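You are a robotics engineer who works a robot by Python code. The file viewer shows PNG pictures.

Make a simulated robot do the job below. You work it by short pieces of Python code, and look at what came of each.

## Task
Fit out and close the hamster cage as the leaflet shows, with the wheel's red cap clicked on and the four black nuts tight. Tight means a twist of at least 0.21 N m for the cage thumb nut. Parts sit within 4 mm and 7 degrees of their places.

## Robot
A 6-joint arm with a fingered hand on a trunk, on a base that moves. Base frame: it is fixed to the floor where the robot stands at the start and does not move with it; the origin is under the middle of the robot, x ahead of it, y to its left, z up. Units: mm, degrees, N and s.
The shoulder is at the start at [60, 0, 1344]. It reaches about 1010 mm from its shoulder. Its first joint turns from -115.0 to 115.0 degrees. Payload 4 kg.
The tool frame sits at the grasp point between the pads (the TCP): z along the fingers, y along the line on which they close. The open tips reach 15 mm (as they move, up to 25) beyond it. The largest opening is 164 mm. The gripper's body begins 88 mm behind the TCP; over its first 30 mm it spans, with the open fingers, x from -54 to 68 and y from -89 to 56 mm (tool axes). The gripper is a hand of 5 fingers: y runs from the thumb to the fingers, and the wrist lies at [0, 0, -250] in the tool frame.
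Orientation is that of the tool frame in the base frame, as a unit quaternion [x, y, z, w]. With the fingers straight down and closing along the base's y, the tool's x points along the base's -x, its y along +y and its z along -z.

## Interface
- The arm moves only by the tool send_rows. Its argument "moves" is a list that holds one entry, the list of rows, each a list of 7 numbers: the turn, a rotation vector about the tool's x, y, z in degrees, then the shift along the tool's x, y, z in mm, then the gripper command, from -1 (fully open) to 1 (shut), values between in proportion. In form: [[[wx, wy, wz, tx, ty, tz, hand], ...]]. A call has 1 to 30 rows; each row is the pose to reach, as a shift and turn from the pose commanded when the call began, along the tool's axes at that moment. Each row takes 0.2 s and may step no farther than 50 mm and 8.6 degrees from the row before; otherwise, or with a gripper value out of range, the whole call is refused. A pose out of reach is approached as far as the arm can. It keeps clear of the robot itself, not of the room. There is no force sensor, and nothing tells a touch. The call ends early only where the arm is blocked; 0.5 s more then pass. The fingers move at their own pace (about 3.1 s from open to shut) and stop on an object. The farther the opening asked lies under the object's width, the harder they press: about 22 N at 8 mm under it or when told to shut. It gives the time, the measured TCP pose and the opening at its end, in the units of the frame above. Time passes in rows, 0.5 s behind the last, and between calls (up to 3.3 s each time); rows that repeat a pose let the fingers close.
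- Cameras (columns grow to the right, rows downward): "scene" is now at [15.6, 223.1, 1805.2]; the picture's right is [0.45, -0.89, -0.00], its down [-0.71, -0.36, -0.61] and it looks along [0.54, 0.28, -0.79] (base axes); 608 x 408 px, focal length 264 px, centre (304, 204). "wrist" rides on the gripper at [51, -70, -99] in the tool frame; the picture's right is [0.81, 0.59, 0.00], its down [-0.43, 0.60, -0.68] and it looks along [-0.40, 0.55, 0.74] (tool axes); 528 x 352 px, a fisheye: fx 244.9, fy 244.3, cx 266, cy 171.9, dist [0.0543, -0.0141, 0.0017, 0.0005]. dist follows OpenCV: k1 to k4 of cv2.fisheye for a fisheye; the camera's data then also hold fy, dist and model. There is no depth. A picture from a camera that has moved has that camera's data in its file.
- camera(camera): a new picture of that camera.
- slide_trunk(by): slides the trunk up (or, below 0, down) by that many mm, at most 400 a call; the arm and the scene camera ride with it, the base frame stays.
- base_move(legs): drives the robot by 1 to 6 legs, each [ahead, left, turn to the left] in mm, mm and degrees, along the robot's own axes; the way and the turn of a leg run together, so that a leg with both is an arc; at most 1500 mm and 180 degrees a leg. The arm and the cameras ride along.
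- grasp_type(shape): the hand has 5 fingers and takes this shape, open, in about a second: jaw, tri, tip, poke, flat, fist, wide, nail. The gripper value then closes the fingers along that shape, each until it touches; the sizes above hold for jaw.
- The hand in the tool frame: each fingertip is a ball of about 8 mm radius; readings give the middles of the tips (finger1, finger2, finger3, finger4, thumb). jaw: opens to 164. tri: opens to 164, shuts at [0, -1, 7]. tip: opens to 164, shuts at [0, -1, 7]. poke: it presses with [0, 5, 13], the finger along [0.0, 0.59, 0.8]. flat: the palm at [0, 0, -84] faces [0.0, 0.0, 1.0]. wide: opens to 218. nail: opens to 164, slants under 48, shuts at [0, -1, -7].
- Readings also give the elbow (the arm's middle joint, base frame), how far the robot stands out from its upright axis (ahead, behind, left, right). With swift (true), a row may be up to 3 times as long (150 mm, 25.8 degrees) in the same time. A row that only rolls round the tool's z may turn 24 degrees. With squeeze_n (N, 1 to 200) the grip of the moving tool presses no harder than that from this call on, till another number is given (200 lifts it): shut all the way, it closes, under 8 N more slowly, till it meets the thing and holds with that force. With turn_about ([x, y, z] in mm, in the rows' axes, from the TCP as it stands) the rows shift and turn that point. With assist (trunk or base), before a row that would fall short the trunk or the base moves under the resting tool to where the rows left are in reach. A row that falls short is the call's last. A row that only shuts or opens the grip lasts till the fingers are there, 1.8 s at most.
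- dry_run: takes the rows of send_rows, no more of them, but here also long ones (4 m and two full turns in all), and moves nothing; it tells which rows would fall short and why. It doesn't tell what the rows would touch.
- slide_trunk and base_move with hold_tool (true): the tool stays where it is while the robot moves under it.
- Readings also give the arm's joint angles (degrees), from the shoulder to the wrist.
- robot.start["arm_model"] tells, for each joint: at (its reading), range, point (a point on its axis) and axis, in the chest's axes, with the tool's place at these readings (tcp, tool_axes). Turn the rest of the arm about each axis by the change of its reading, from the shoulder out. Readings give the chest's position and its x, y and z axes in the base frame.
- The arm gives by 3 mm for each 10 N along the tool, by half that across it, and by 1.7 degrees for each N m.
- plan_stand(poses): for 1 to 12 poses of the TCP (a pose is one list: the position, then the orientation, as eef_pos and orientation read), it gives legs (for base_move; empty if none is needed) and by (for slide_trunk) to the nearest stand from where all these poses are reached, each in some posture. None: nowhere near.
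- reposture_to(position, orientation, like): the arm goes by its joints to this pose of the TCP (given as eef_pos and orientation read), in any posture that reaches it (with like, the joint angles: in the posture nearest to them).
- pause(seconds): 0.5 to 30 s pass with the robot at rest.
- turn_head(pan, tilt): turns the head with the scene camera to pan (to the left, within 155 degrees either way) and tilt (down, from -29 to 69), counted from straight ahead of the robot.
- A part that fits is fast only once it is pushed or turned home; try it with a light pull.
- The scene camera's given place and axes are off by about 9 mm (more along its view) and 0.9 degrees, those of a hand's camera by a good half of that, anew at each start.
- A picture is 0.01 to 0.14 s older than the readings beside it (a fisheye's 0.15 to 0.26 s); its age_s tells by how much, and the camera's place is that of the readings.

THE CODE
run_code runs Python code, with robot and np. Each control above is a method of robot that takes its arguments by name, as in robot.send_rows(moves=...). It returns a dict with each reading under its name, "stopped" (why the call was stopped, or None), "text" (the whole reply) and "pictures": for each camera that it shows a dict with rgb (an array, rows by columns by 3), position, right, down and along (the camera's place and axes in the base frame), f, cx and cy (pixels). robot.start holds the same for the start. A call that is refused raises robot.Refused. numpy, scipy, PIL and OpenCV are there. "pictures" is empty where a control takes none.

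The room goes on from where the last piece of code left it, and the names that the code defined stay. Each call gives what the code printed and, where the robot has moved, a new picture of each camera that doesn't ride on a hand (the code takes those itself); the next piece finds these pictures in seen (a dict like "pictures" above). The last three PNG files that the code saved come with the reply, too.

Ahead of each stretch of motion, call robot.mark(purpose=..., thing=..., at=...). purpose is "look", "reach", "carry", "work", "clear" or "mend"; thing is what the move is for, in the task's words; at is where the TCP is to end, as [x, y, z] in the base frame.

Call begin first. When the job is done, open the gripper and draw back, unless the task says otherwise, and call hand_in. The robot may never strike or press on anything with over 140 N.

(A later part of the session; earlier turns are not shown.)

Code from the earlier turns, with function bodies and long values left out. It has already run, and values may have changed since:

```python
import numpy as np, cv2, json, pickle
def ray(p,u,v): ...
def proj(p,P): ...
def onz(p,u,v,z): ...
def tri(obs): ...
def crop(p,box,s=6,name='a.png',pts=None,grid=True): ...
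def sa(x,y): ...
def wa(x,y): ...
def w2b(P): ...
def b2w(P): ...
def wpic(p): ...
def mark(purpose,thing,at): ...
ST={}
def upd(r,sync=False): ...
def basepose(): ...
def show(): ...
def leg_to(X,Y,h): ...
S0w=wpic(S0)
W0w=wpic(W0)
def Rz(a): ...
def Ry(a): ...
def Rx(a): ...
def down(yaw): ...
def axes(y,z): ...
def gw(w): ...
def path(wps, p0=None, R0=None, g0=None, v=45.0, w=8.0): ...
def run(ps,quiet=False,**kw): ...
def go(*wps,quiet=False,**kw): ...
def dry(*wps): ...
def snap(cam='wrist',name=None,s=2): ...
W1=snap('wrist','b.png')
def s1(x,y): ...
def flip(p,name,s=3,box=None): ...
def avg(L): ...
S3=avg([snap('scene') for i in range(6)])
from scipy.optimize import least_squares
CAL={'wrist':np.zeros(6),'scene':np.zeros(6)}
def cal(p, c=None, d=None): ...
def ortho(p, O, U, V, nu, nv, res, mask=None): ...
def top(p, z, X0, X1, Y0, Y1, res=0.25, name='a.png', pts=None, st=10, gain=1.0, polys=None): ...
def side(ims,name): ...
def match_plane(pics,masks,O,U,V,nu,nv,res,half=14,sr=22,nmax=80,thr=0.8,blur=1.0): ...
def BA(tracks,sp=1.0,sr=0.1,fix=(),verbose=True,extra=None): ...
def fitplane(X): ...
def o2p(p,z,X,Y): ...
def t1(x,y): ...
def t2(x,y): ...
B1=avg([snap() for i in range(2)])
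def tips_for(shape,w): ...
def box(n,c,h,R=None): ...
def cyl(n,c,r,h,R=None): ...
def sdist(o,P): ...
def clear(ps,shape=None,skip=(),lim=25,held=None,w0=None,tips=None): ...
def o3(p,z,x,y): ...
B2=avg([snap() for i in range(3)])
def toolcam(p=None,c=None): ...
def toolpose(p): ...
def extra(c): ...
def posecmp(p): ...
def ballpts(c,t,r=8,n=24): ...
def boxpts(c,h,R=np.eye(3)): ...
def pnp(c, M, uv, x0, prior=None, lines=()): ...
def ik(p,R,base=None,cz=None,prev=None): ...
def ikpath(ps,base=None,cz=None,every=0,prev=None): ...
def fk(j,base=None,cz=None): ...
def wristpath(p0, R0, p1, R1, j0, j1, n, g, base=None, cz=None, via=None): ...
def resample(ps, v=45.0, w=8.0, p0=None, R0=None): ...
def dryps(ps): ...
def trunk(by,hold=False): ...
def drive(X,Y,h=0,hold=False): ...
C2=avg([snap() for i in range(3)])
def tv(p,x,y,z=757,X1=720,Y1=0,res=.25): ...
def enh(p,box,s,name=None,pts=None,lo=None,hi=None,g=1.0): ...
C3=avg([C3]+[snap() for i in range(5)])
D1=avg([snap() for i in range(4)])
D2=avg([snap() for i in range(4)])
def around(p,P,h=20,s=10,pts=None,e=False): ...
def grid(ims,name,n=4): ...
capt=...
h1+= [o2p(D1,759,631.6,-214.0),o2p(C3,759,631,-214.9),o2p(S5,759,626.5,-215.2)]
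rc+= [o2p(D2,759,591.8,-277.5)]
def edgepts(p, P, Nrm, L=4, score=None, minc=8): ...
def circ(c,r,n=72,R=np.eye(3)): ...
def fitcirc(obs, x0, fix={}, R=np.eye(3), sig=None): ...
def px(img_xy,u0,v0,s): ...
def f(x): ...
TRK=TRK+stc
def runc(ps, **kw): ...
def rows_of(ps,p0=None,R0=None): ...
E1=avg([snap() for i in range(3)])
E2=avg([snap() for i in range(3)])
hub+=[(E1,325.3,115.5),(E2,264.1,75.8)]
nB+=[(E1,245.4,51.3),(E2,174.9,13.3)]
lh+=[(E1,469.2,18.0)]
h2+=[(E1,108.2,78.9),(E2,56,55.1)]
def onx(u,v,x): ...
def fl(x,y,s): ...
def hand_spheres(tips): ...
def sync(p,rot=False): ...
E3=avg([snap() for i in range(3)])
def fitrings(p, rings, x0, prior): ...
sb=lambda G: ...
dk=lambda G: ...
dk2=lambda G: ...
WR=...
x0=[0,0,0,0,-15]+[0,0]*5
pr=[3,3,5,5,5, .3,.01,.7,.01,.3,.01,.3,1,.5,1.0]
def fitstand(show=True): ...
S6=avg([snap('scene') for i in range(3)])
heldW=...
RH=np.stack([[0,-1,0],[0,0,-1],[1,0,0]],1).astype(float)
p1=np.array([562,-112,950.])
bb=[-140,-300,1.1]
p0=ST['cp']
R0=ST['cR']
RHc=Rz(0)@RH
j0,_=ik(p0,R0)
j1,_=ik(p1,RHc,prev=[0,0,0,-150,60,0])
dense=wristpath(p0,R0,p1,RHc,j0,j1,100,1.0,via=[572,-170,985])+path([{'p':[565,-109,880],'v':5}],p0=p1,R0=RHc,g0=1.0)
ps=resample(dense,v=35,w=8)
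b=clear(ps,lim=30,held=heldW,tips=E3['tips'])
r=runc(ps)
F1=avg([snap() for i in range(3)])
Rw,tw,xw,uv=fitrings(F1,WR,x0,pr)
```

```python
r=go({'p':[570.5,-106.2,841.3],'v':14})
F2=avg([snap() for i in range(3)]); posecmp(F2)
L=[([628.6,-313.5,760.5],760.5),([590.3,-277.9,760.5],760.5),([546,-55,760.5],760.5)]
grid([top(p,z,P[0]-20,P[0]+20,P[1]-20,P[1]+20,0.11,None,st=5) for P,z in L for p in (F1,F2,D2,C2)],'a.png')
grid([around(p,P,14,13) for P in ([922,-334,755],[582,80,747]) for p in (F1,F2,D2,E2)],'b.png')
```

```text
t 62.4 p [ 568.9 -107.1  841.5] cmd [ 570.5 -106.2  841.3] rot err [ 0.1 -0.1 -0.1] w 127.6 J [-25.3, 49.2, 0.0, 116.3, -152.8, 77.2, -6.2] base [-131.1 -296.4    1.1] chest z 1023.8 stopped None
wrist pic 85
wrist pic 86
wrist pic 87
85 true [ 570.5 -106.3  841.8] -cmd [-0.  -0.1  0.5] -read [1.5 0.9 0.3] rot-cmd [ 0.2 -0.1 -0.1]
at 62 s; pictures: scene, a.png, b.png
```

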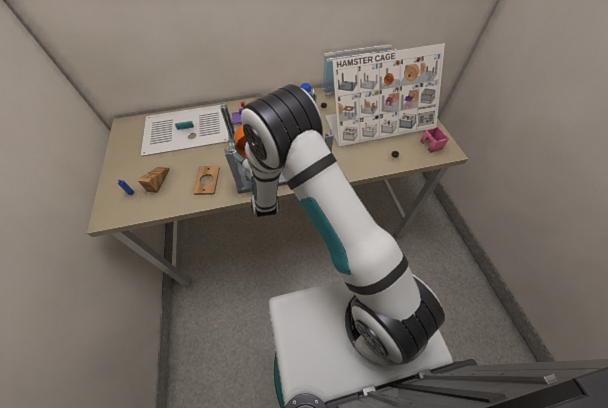

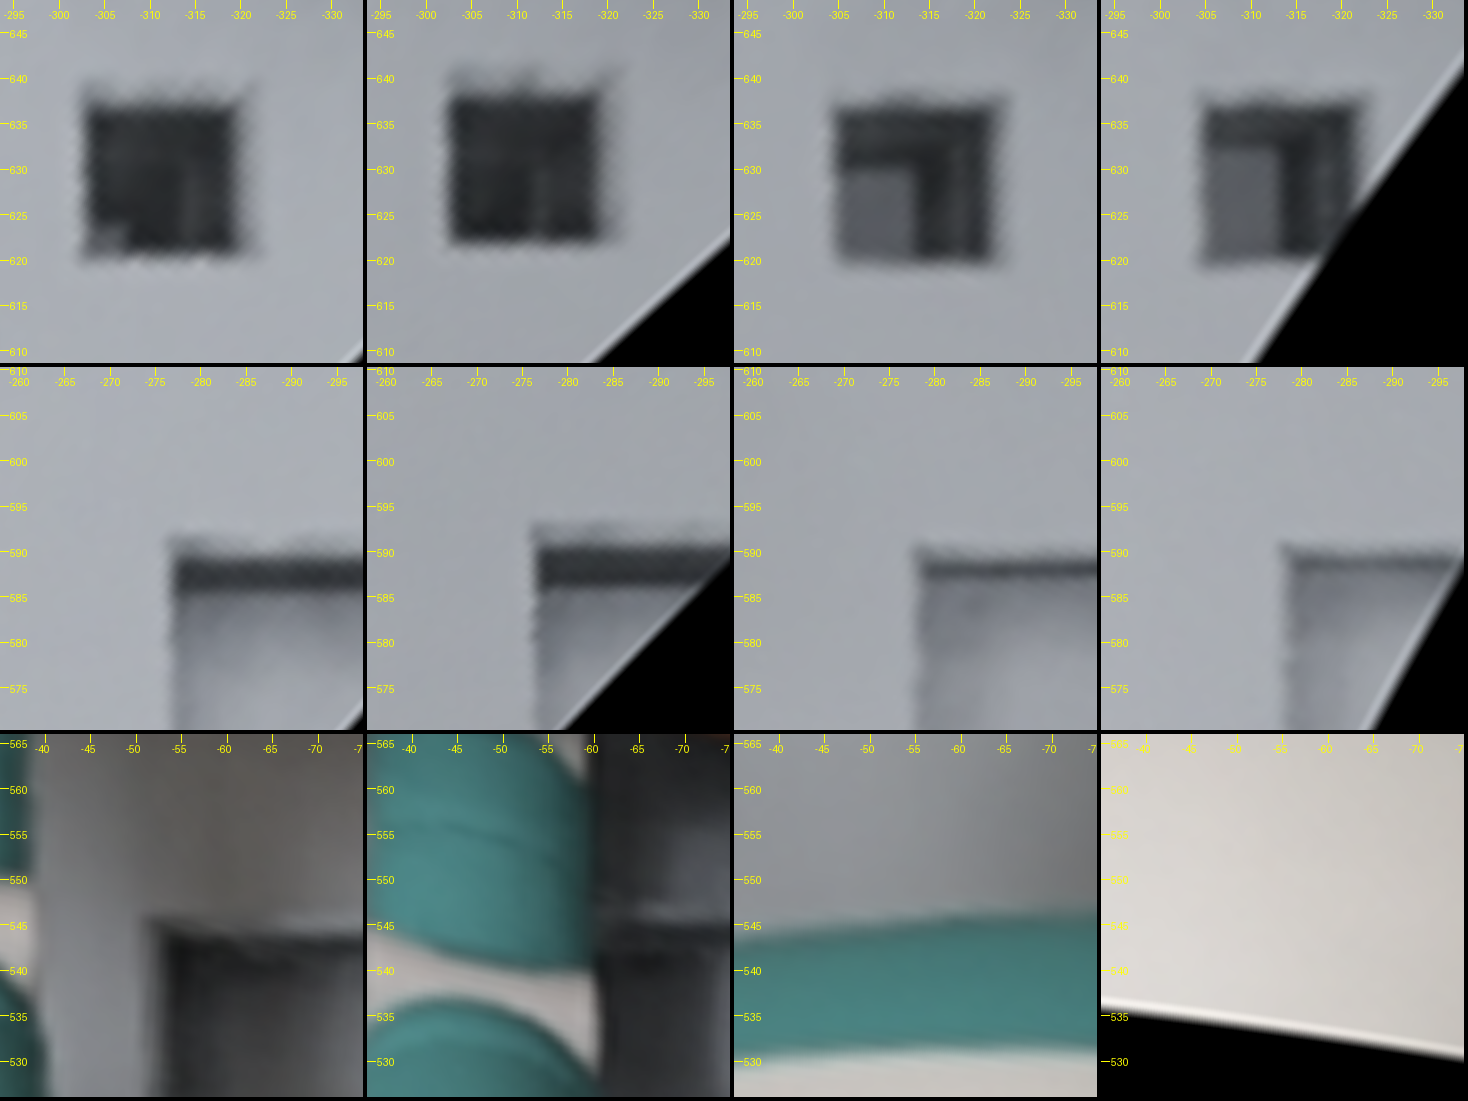

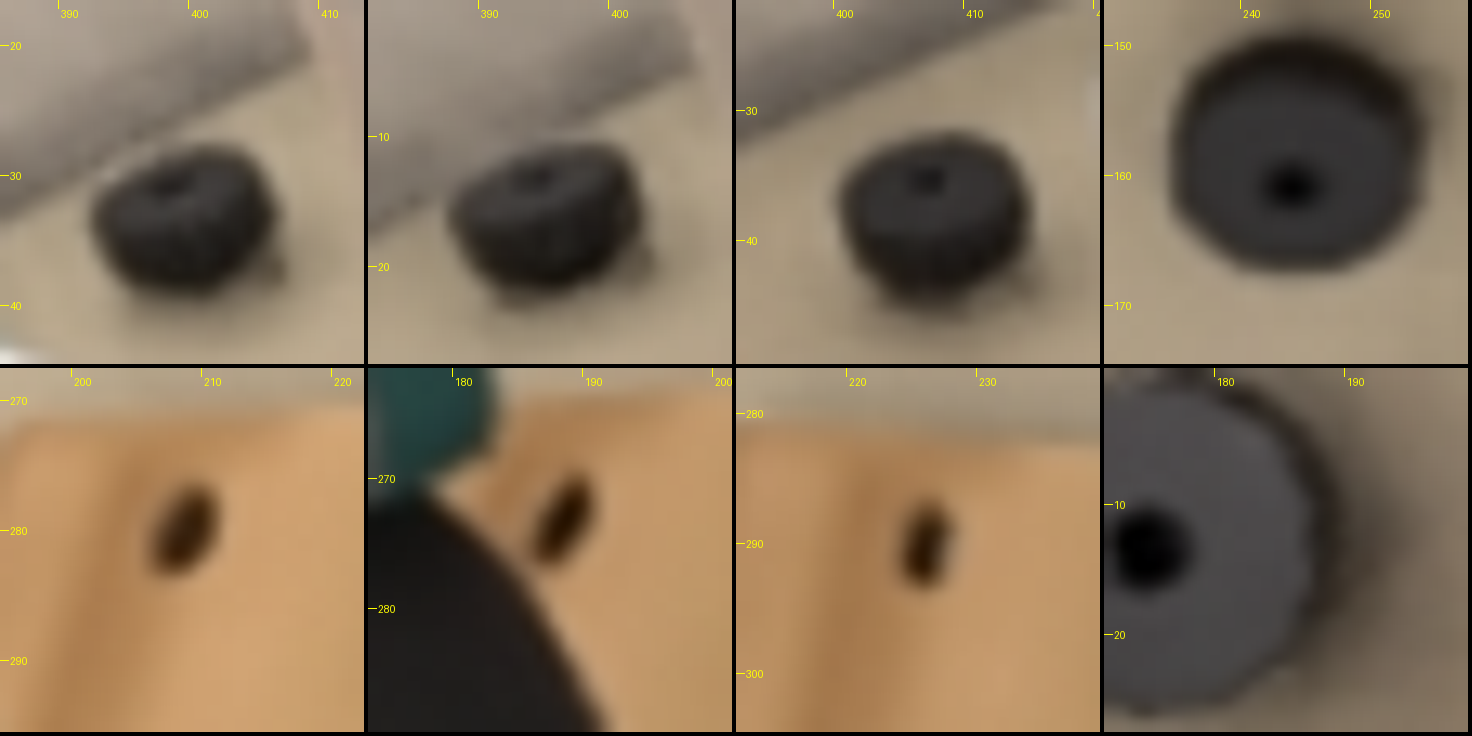

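```python
h2+=[o2p(F1,760.5,629.7,-312.1),o2p(F2,760.5,631.4,-312.0)]
rc+=[o2p(F1,760.5,591.7,-276.3),o2p(F2,760.5,593.2,-276.0)]
nC=[(F1,398.7,30.7),(F2,394.3,13.2),(D2,407.4,35.2),(E2,244.0,161.0)]
sh1=[(F1,208.8,280.0),(F2,188.5,273.3),(D2,226.1,290.1)]
NAMED=dict(h1=h1,h2=h2,rc=rc,hub=hub,capt=capt,nB=nB,lh=lh,nC=nC,sh1=sh1)
TRK=TRK+[nC,sh1]
def rerun(verbose=False,sp=1.4):
    X=BA(TRK,extra=extra,verbose=verbose,sp=sp); PT.clear()
    for n,t in NAMED.items():
        for k,u in enumerate(TRK):
            if u is t: PT[n]=X[k]
    print(np.round(CAL['wrist'],2).tolist(),{n:np.round(v,1).tolist() for n,v in PT.items()})
PT={}
rerun(); AXT,AXB=fitstand(); print(AXT,AXB); posecmp(F1); posecmp(F2)
t,R=toolpose(F2); back=t+R@(tw+Rw@[0,0,48]); print('back',back,'axis',R@Rw[:,2]*100)
```

```text
[-0.39, 0.22, -0.14, -0.75, -2.14, -5.84] {'h1': [628.5, -214.9, 760.4], 'h2': [629.0, -313.0, 760.7], 'rc': [590.8, -277.1, 760.8], 'hub': [873.1, -208.9, 772.2], 'capt': [928.2, -81.1, 754.0], 'nB': [758.8, -203.5, 755.1], 'lh': [939.9, 9.2, 744.9], 'nC': [923.4, -334.2, 755.4], 'sh1': [584.5, 80.5, 745.6]}
[-0.18, -0.03, -0.28, 649.62, -107.82, 854.1, 11.98, 11.89, 33.89, 42.19]
[ 607.4 -107.7  842.2] [ 649.6 -107.9  842.2]
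82 true [ 562.8 -111.2  879.9] -cmd [-2.2 -2.2 -0.1] -read [ 1.1 -1.3 -0. ] rot-cmd [ 0.2 -0.  -0.1]
85 true [ 568.3 -107.4  842.1] -cmd [-2.2 -1.2  0.8] -read [-0.7 -0.2  0.6] rot-cmd [ 0.2 -0.1 -0.1]
back [ 601.2 -107.7  842.7] axis [100.    0.8   0. ]
at 62 s; pictures: none, as the robot has not moved
```

```python
p=ST['cp']+[0,0,-0.4]
r=go({'p':p+[14,0,0],'v':3.5}); print(r['fingertips'])
F3=avg([snap() for i in range(3)]); posecmp(F3)
Rw2,tw2,xw,uv=fitrings(F3,WR,x0,pr)
side([crop(q,(200,20,330,260),4,None) for q in (F2,F3)],'a.png')
side([top(q,760.5,575,645,-330,-260,0.1,None) for q in (F2,F3)],'b.png')
```

```text
t 63.7 p [ 582.  -106.4  842.5] cmd [ 584.5 -106.2  840.9] rot err [ 0.1 -0.1 -0.1] w 127.6 J [-24.5, 49.9, 0.0, 114.1, -153.5, 75.8, -6.7] base [-131.1 -296.4    1.1] chest z 1023.8 stopped None
[[68.8, -20.8, 7.6], [42.1, 58.0, 7.2], [-42.1, 58.0, 6.9], [-67.7, -21.7, 5.7], [-0.3, -72.1, 7.7]]
wrist pic 88
wrist pic 89
wrist pic 90
88 true [ 581.7 -107.3  842.8] -cmd [-2.8 -1.1  1.9] -read [-0.3 -0.9  0.3] rot-cmd [ 0.3 -0.2 -0.1]
[0.2, -0.19, 0.57, -0.3, -15.27, 0.02, -0.0, -0.3, -0.0, -0.0, -0.0, 0.0, 0.29, -0.25, 1.18] +- [0.34, 0.31, 0.23, 0.31, 0.47, 0.3, 0.01, 0.44, 0.01, 0.3, 0.01, 0.29, 1.03, 0.07, 0.46] rms 0.19025253482093518 [15, 17, 0, 14, 25]
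at 64 s; pictures: scene, a.png, b.png
```

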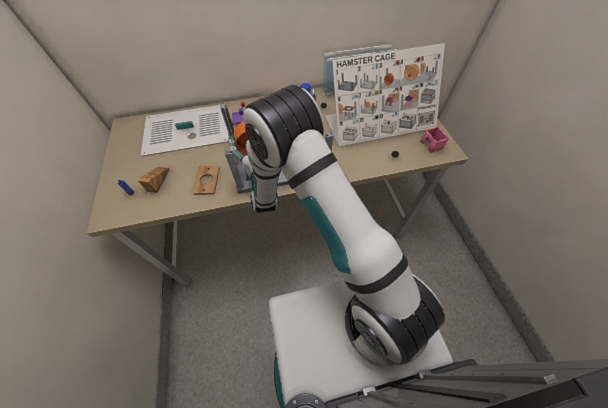

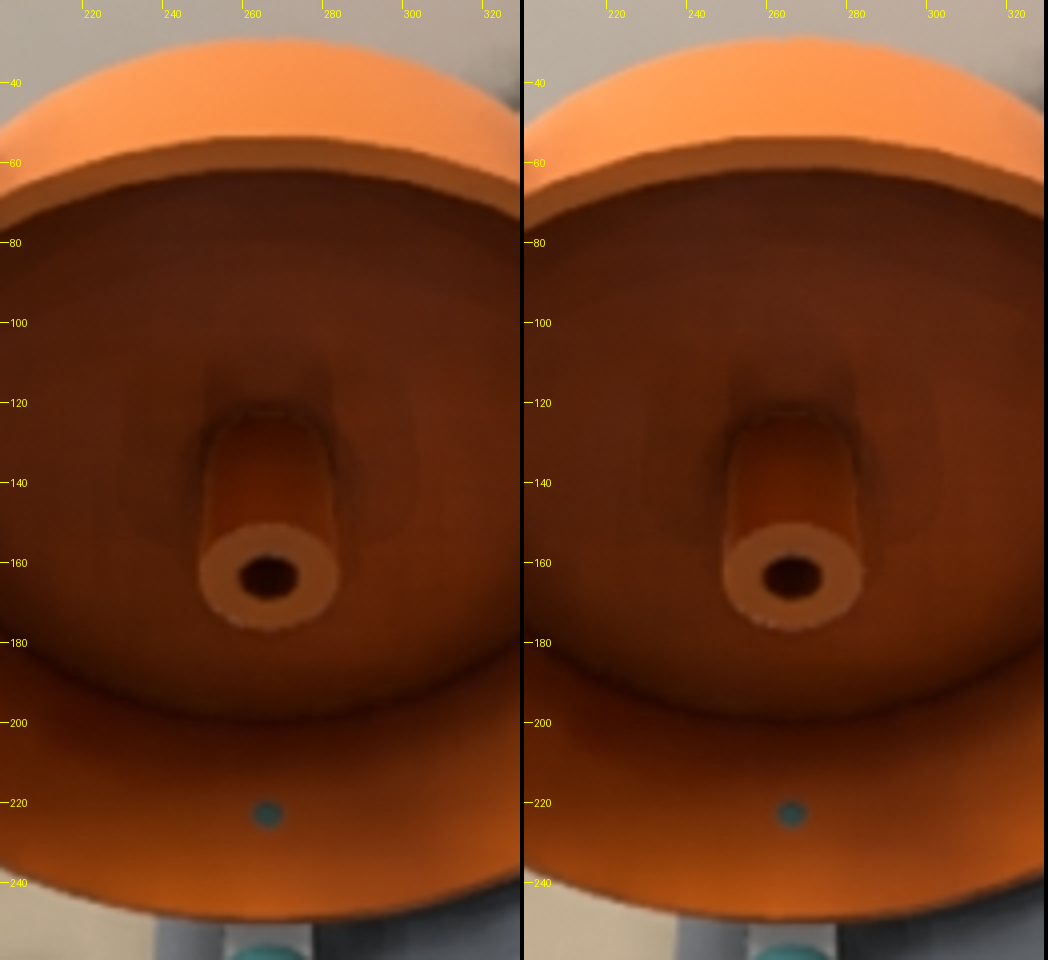

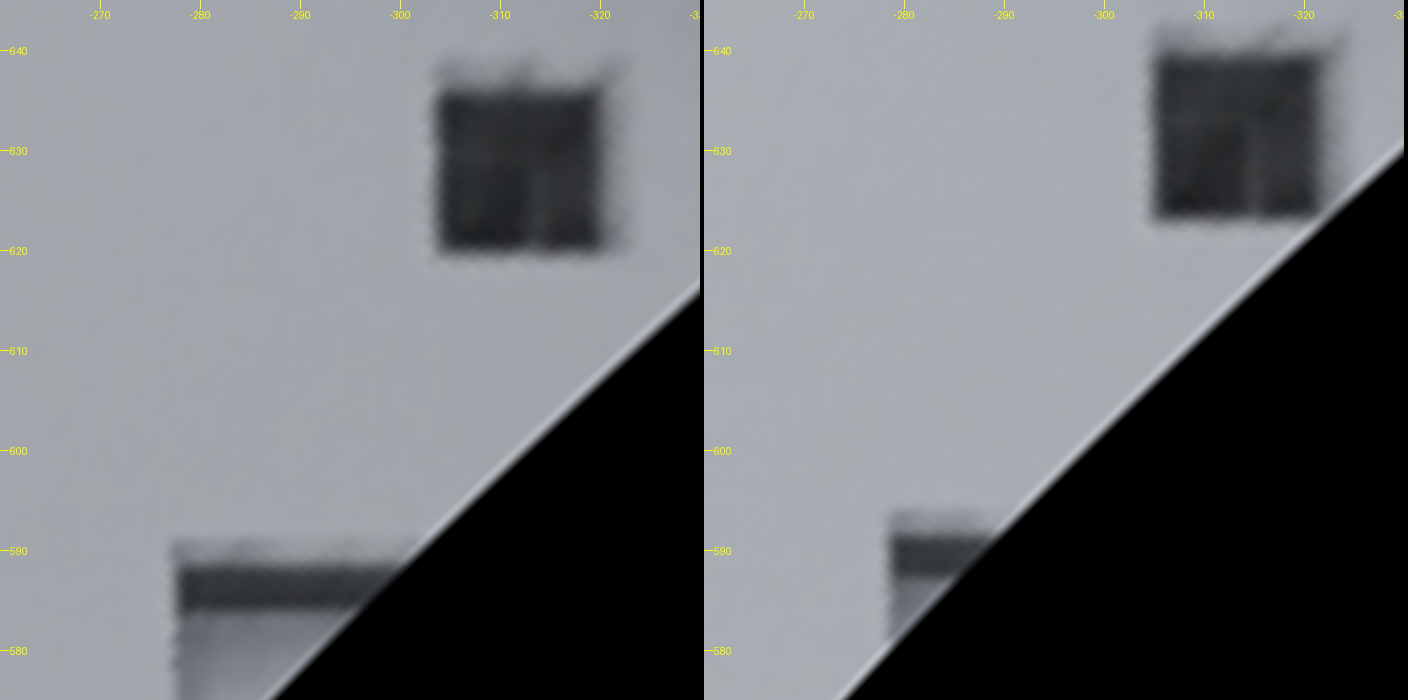

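```python
def track(pa,pb,P,h=7,sr=6):
    # follow the patch around world point P from picture pa into pb (plane facing pa's camera); returns pixel in pb
    a=cal(pa); P=np.array(P,float); n=a['position']-P; dist=np.linalg.norm(n); n/=dist; U=np.cross(n,[0,0,1.]); U/=np.linalg.norm(U); V=np.cross(n,U); res=dist/245/3
    H=3*h; Q=3*(h+sr)
    T=ortho(a,P-(U+V)*H*res,U,V,2*H+1,2*H+1,res)[0].astype(np.float32); I=ortho(cal(pb),P-(U+V)*Q*res,U,V,2*Q+1,2*Q+1,res)[0].astype(np.float32)
    s=cv2.matchTemplate(I,T,cv2.TM_CCOEFF_NORMED); j,i=np.unravel_index(s.argmax(),s.shape)
    if j in(0,s.shape[0]-1) or i in(0,s.shape[1]-1): return None,0
    dx=.5*(s[j,i-1]-s[j,i+1])/(s[j,i-1]-2*s[j,i]+s[j,i+1]); dy=.5*(s[j-1,i]-s[j+1,i])/(s[j-1,i]-2*s[j,i]+s[j+1,i])
    return proj(cal(pb),P+(U*(i+dx-3*sr)+V*(j+dy-3*sr))*res),float(s[j,i])
for n,P in [('h2',PT['h2']),('rc',PT['rc']),('nC',PT['nC']),('nD',[836,-430,755]),('bottle',[780,-343,744]),('BRfoot',[668,-328,761]),('FLtop',[462,-36,925]),('blue',[537,345,805]),('leaf',[770,-420,742])]:
    uv,s=track(F2,F3,P); print(n,None if uv is None else np.round(uv-proj(cal(F3),P),2),round(s,2))
flip(F3,'a.png',2.8); flip(F2,'b.png',2.8)
```

```text
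h2 [-1.4 -2.3] 0.99
rc [-1.6 -2.9] 0.99
nC [-1.  -0.9] 0.99
nD [ 1.6 -1.6] 0.94
bottle [-1.2 -1.4] 0.99
BRfoot [-1.5 -1.9] 1.0
FLtop None 0
blue [-1.  -1.1] 0.99
leaf [ 1.  -4.3] 0.98
at 64 s; pictures: a.png, b.png
```

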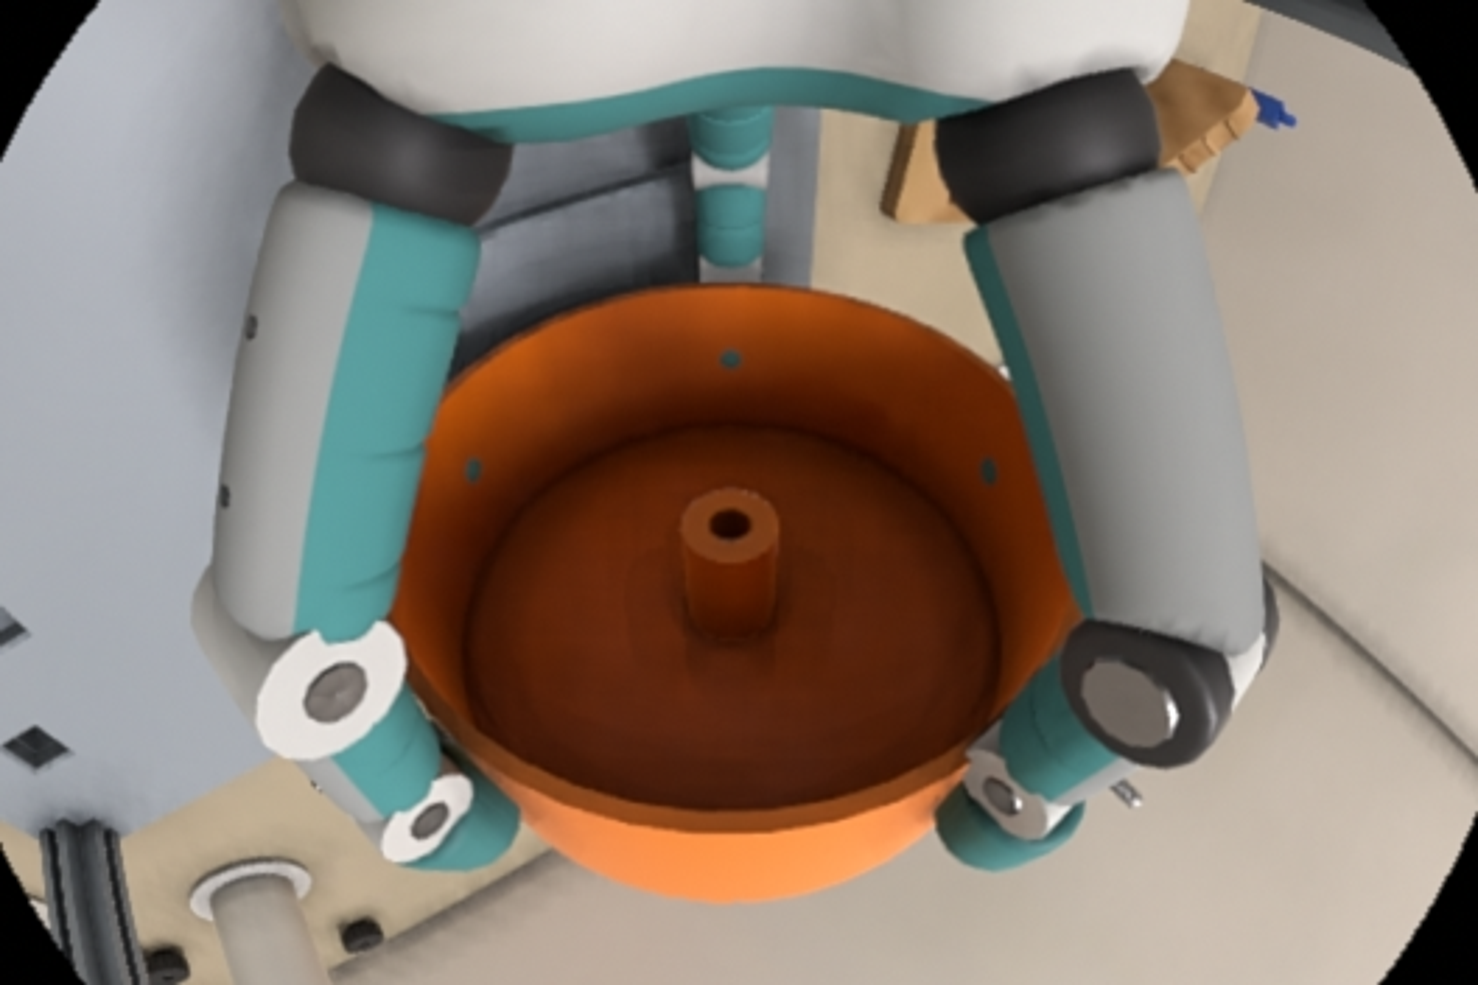

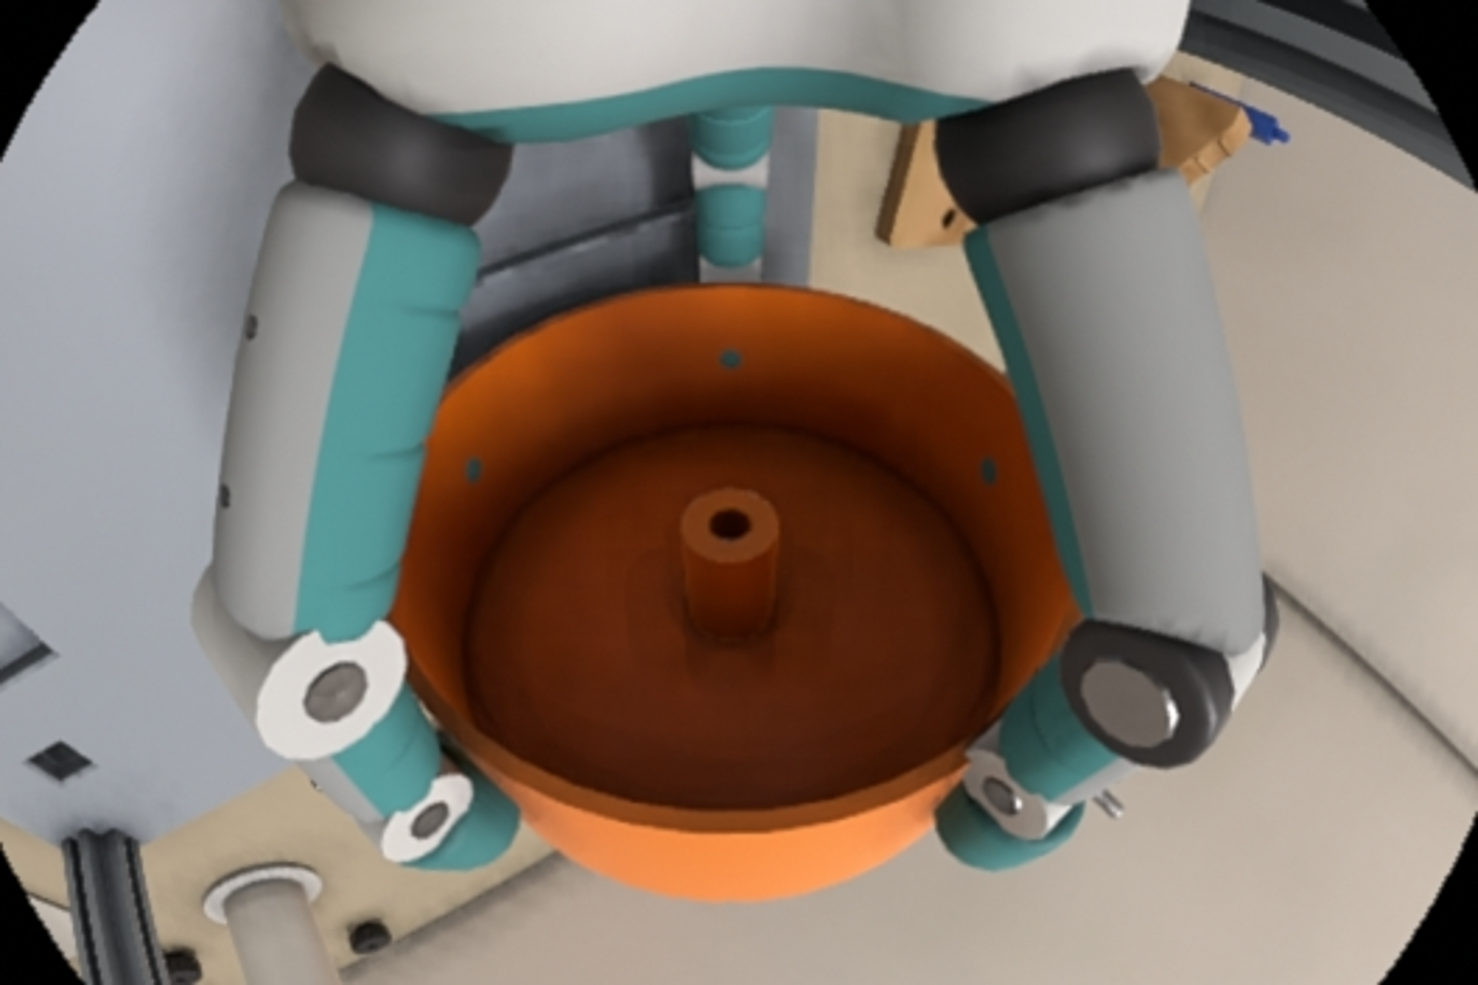

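```python
def register(p,obs,sp=3.0,sr=0.15,sig=0.4):
    P=np.array([o[0] for o in obs],float); uv=np.array([o[1] for o in obs],float)
    f=lambda d:np.concatenate([((proj(cal(p,d=d),P)-uv)/sig).ravel(),d/[sr,sr,sr,sp,sp,sp]])
    s=least_squares(f,np.zeros(6),loss='soft_l1'); p['d']=s.x; print('d',np.round(s.x,2).tolist(),'res',np.round(np.linalg.norm(s.fun[:-6].reshape(-1,2),axis=1)*sig,2).tolist()); posecmp(p)
def regto(p,ref,Ps,thr=0.9,**kw):
    obs=[]
    for P in Ps:
        uv,s=track(ref,p,P)
        if uv is not None and s>thr: obs.append((P,uv))
    register(p,obs,**kw)
LM=[PT['h2'],PT['rc'],PT['nC'],[780,-343,744],[668,-328,761],[537,345,805],[600,108,746]]
regto(F3,F2,LM)
F3b=snap(); print(F3b['position'],F3['position'],F3b['age_s']); regto(F3b,F2,LM)
```

```text
d [-0.04, 0.0, -0.03, -1.55, -0.19, -1.89] res [0.09, 0.15, 0.03, 0.05, 0.08, 0.06]
88 true [ 580.2 -107.6  840.9] -cmd [-4.3 -1.4 -0. ] -read [-1.8 -1.1 -1.6] rot-cmd [ 0.2 -0.2 -0.1]
wrist pic 91
[ 482.2 -158.4  912.3] [ 482.2 -158.4  912.3] 0.203
d [-0.04, 0.0, -0.03, -1.54, -0.19, -1.9] res [0.09, 0.15, 0.03, 0.05, 0.07, 0.06]
91 true [ 580.2 -107.6  840.9] -cmd [-4.3 -1.4 -0. ] -read [-1.8 -1.2 -1.6] rot-cmd [ 0.2 -0.2 -0.1]
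at 64 s; pictures: none, as the robot has not moved
```

```python
r=go({'p':ST['cp']+[6,0,0.4],'v':3}); print(r['fingertips'])
F4=avg([snap() for i in range(2)]); regto(F4,F3,LM)
Rw2,tw2,xw,uv=fitrings(F4,WR,x0,pr)
```

```text
t 64.7 p [ 588.2 -107.7  841.4] cmd [ 590.5 -106.2  841.3] rot err [ 0.1 -0.1 -0.1] w 127.6 J [-24.2, 50.2, 0.0, 113.2, -153.8, 75.2, -6.9] base [-131.1 -296.5    1.1] chest z 1023.8 stopped None
[[68.8, -20.8, 7.6], [42.1, 58.0, 7.2], [-42.1, 58.0, 6.9], [-68.5, -22.6, 5.9], [-0.6, -72.8, 6.9]]
wrist pic 92
wrist pic 93
d [-0.0, -0.02, -0.04, -1.72, 0.63, -0.91] res [0.74, 0.1, 0.16, 0.28, 0.11]
92 true [ 587.9 -107.5  841.9] -cmd [-2.6 -1.3  0.6] -read [-0.4  0.1  0.5] rot-cmd [ 0.1 -0.1 -0.2]
[0.21, -0.6, 0.79, -0.66, -15.02, -0.02, 0.0, -0.63, -0.0, 0.18, 0.0, -0.05, -0.07, -0.25, 0.84] +- [0.3, 0.3, 0.18, 0.25, 0.47, 0.3, 0.01, 0.3, 0.01, 0.3, 0.01, 0.29, 0.97, 0.07, 0.37] rms 0.21998392243753928 [16, 16, 1, 14, 23]
at 65 s; pictures: scene
```

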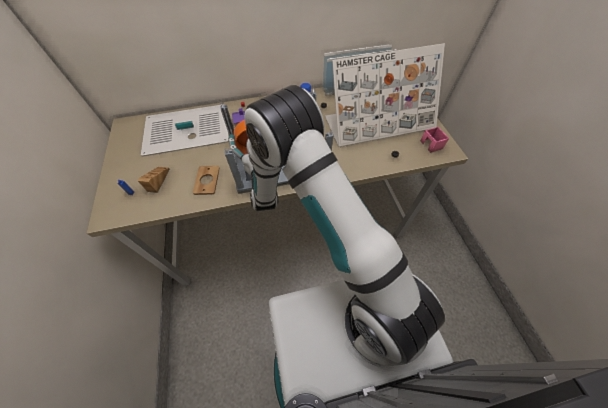

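```python
r=go({'p':ST['cp']+[28.5,0,0],'v':5}); print(r['fingertips'])
F5=avg([snap() for i in range(3)]); regto(F5,F4,LM,thr=0.8)
crop(F5,(220,120,320,210),12,'a.png'); flip(F5,'b.png',2)
```

```text
t 66.3 p [ 614.3 -107.3  843.9] cmd [ 619.  -106.2  841.3] rot err [0.3 0.2 0. ] w 127.6 J [-22.7, 51.7, 0.0, 108.7, -154.9, 71.9, -8.0] base [-131.3 -296.4    1.1] chest z 1023.1 stopped None
[[68.7, -23.0, 7.1], [43.0, 57.6, 6.8], [-40.8, 58.0, 6.9], [-68.5, -22.6, 5.9], [-0.6, -72.8, 6.9]]
wrist pic 94
wrist pic 95
wrist pic 96
d [-0.14, -0.11, -0.13, -3.11, -1.22, 0.08] res [0.41, 0.32, 1.0, 0.26]
94 true [ 612.6 -108.   842.6] -cmd [-6.4 -1.8  1.3] -read [-1.7 -0.8 -1.3] rot-cmd [ 0.1  0.1 -0.1]
at 66 s; pictures: scene, a.png, b.png
```

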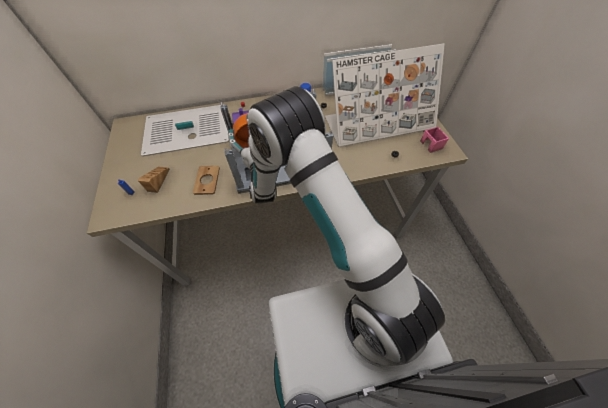

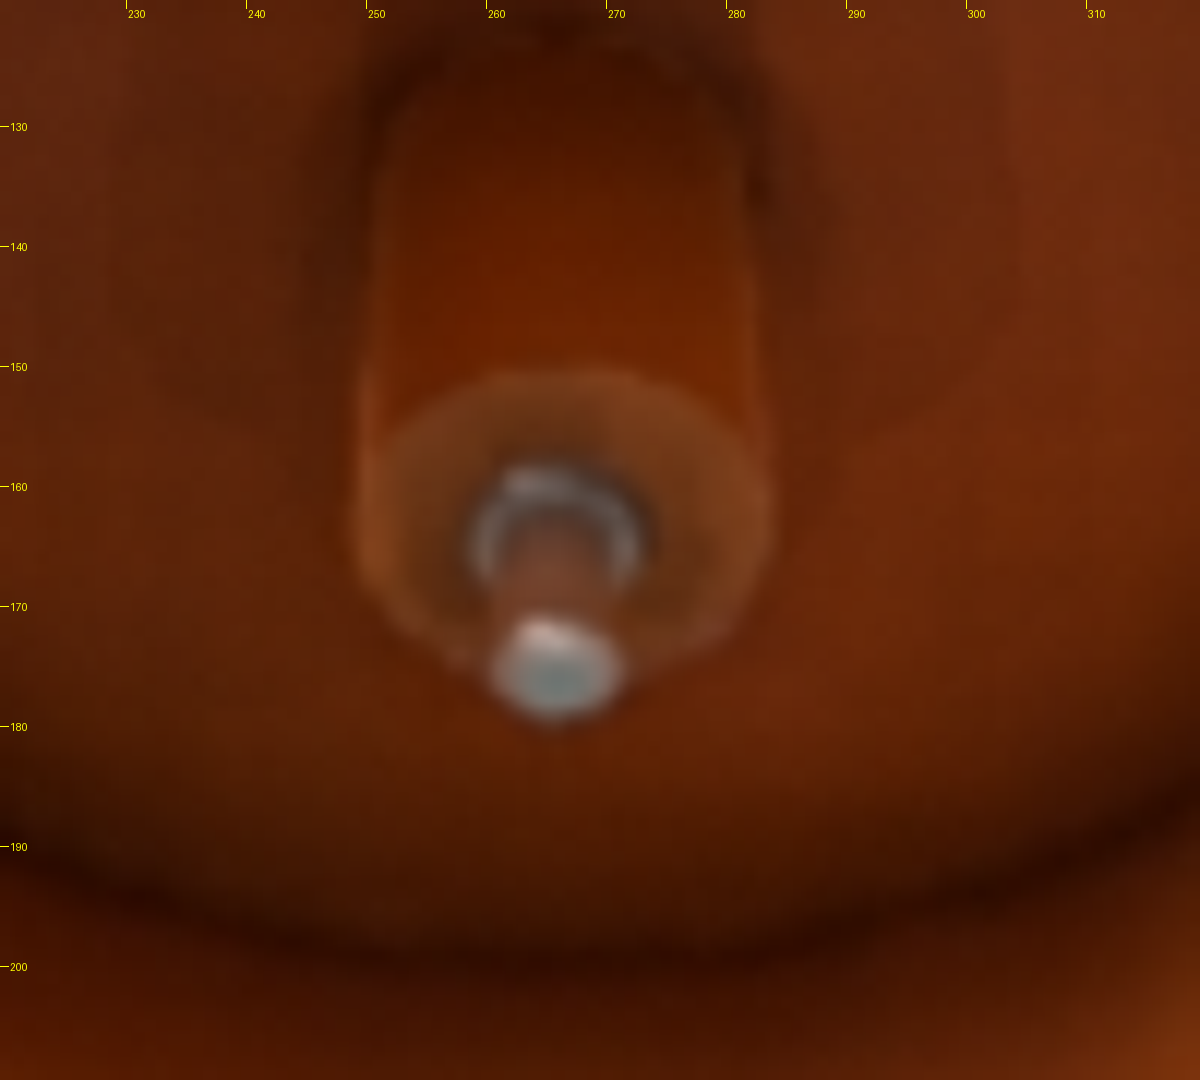

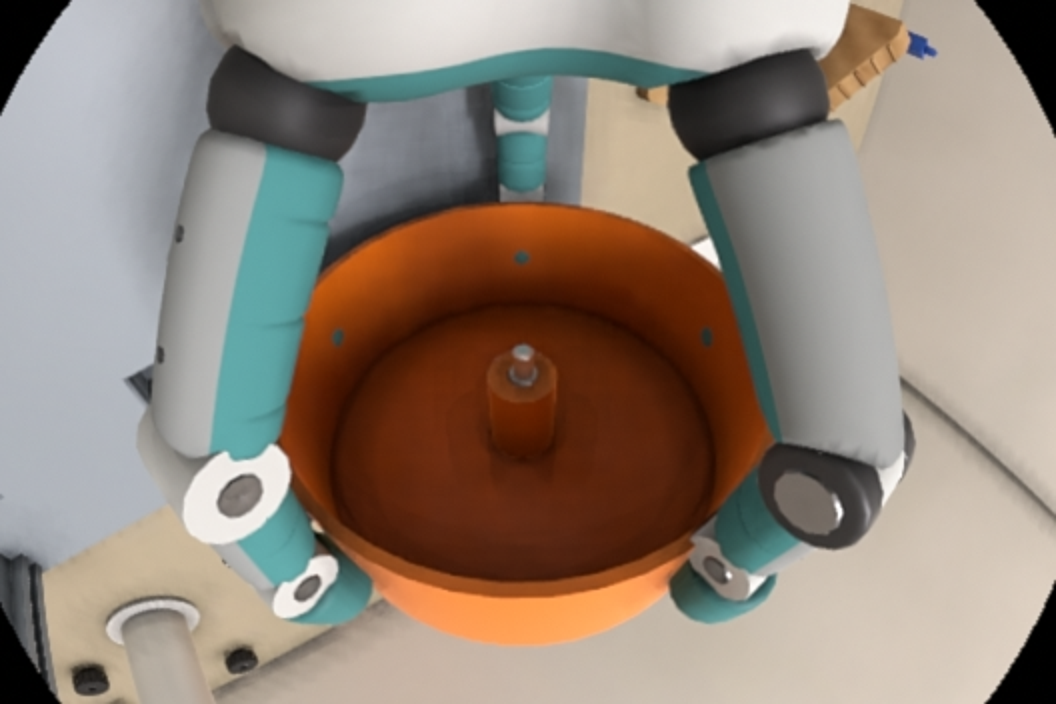

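```python
p=ST['cp'].copy()
mark('clear','wheel',[575,-110,900])
r=go({'p':p+[-3.5,0,0],'g':gw(149),'hold':2},{'p':p+[-42,0,0],'v':14}); print(r['fingertips'])
F6=avg([snap() for i in range(3)]); regto(F6,F3,LM,thr=0.8); flip(F6,'a.png',2)
def vert(p,u,v):
    d=ray(cal(p),u,v); return cal(p)['position'][:2],d[:2]/np.linalg.norm(d[:2])
def vtri(obs):
    A=np.zeros((2,2));b=np.zeros(2)
    for o in obs:
        c,d=vert(*o); M=np.eye(2)-np.outer(d,d); A+=M; b+=M@c
    x=np.linalg.solve(A,b); return x,[round(float(np.cross(vert(*o)[1],x-vert(*o)[0])),1) for o in obs]
print(vtri([(D1,*fl(1150,505,2.5)),(D2,*fl(1150,527,2.5)),(F1,*fl(1370,668,2.8)),(W1,*wa(609,590)),(S0w,100,140.5),(S3,60,108)]))
crop(S0w,(60,100,140,180),6,'b.png'); crop(S3,(30,80,110,160),6,'c.png')
```

```text
t 67.9 p [ 575.  -107.5  841.8] cmd [ 577.  -106.2  841.3] rot err [-0.  -0.1  0. ] w 149.4 J [-24.8, 49.5, 0.0, 115.4, -153.4, 76.7, -6.6] base [-131.1 -296.4    1.1] chest z 1022.9 stopped None
[[79.2, -24.7, 6.9], [47.3, 66.6, 6.4], [-49.5, 67.2, 7.2], [-78.6, -25.9, 7.3], [0.6, -83.6, 7.1]]
wrist pic 97
wrist pic 98
wrist pic 99
d [0.06, -0.08, 0.04, 0.6, -0.92, -0.7] res [0.05, 0.12, 0.19, 0.34, 0.14, 0.31, 3.03]
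97 true [ 575.5 -108.7  841.7] -cmd [-1.5 -2.5  0.4] -read [ 0.5 -1.2 -0.1] rot-cmd [ 0.  -0.2  0. ]
(array([980.5, 528.3]), [1.7, 0.1, -5.0, 0.5, -3.6, 6.2])
at 68 s; pictures: scene, a.png, b.png, c.png
```

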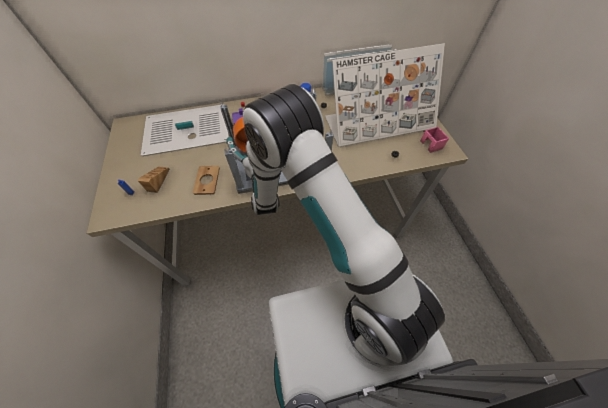

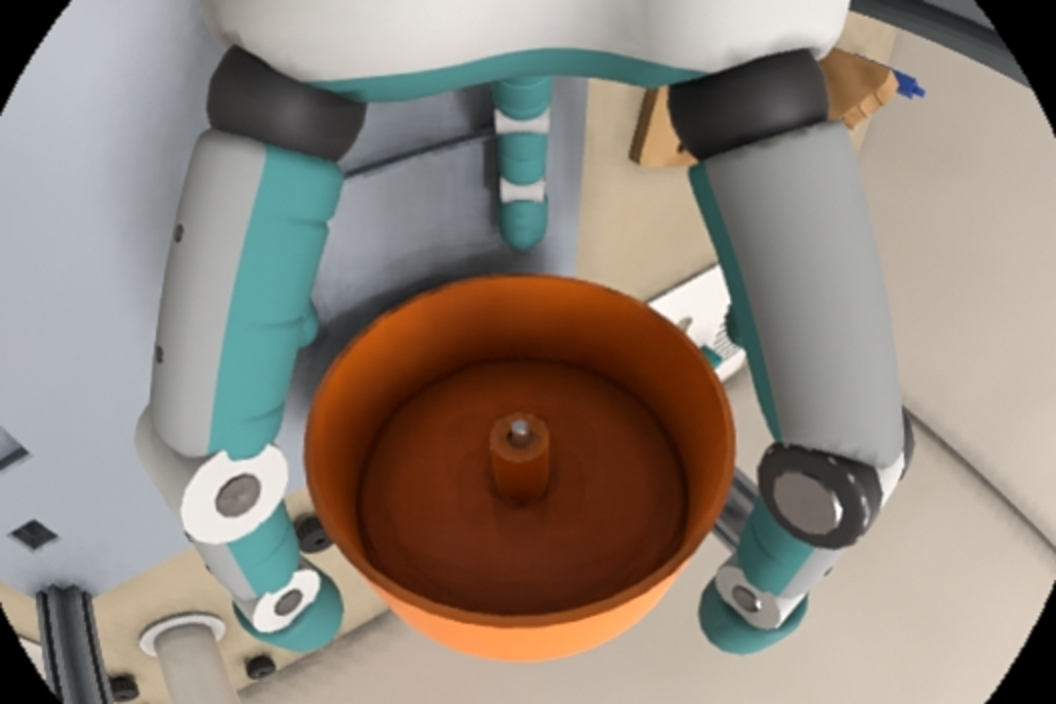

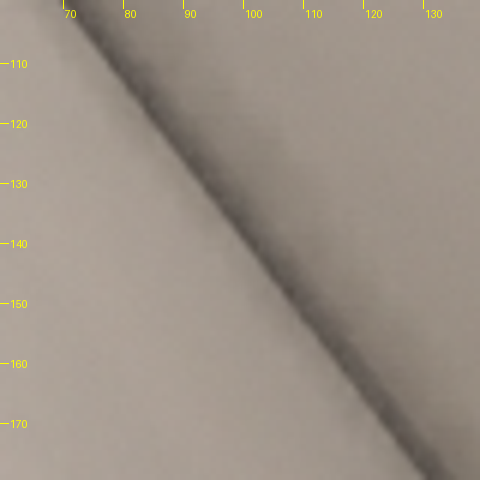

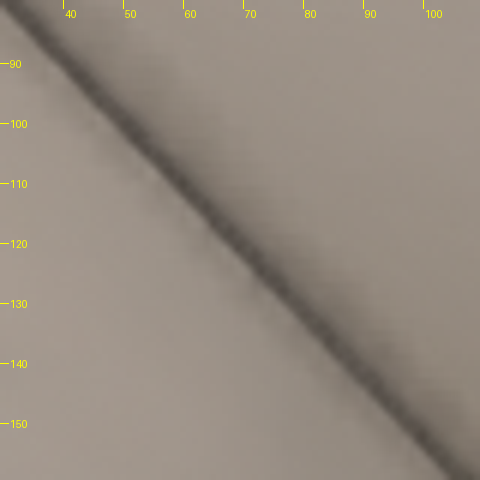

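```python
import matplotlib; matplotlib.use('Agg'); import matplotlib.pyplot as plt
```

```text
Traceback (most recent call last):
  File "code59", line 2, in <module>
    import matplotlib; matplotlib.use('Agg'); import matplotlib.pyplot as plt
    ^^^^^^^^^^^^^^^^^
ModuleNotFoundError: No module named 'matplotlib'
at 68 s; pictures: none, as the robot has not moved
```

```python
ims=[top(p,741,950,1040,Y-12,Y+12,0.12,None,st=5) for p,Y in ((E2,-160),(E3,-60),(E1,-40),(D1,-60),(C3,-60),(D2,-60),(S6,-40))]
print([cal(p)['position'] for p in (E2,E3,E1,D1,C3,D2,S6)])
side(ims,'a.png')
side([crop(F6,(240,105,295,165),12,None)]+[around(p,[928,-81,748],14,14,pts=np.vstack([circ([928.2,-81.1,754],7.5,16)[0],circ([928.2,-81.1,741],7.5,16)[0]])) for p in (E2,D1)],'b.png')
```

```text
[array([ 822.4, -131.5, 1019.1]), array([ 824.4, -125.5, 1014.7]), array([ 736.6, -134. , 1019.4]), array([ 549.7, -164.3,  958.6]), array([ 560.6, -166.6,  968.5]), array([ 514.9, -175.4, 1026.1]), array([ 139. , -133.6, 1491.7])]
at 68 s; pictures: a.png, b.png
```

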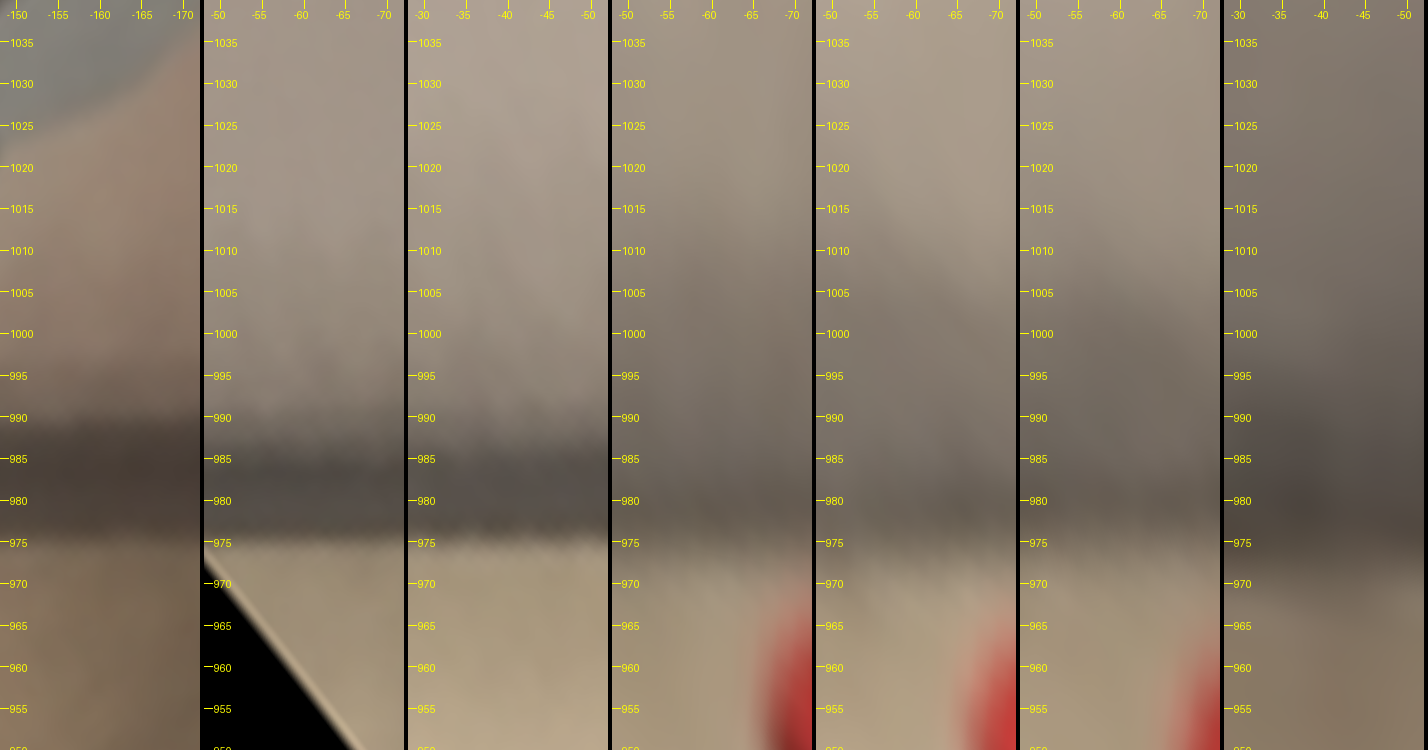

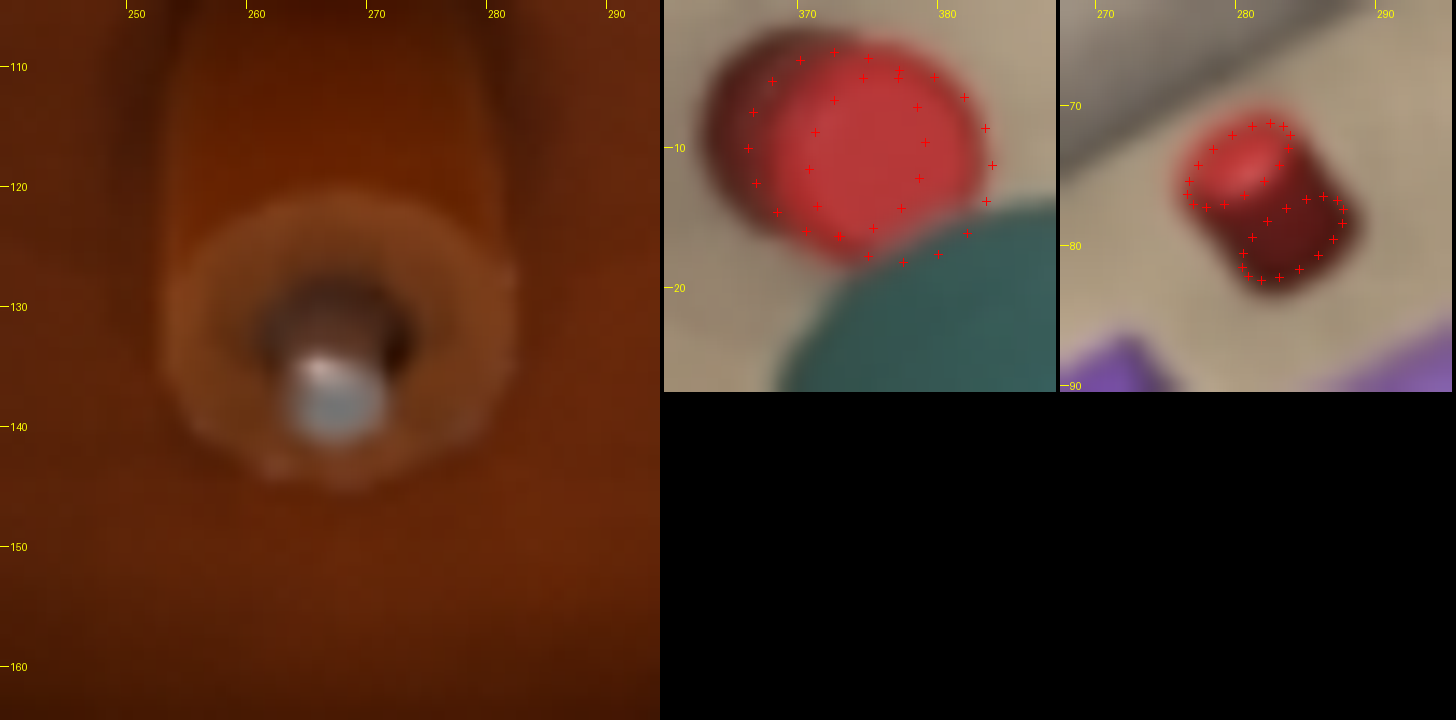

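```python
box('wall',[1001,-200,1200],[20,1500,1200])
grid([around(p,[845,-72,760],34,7) for p in (C2,D1,D2,E1,W1,B1)],'a.png',3)
```

```text
at 68 s; pictures: a.png
```

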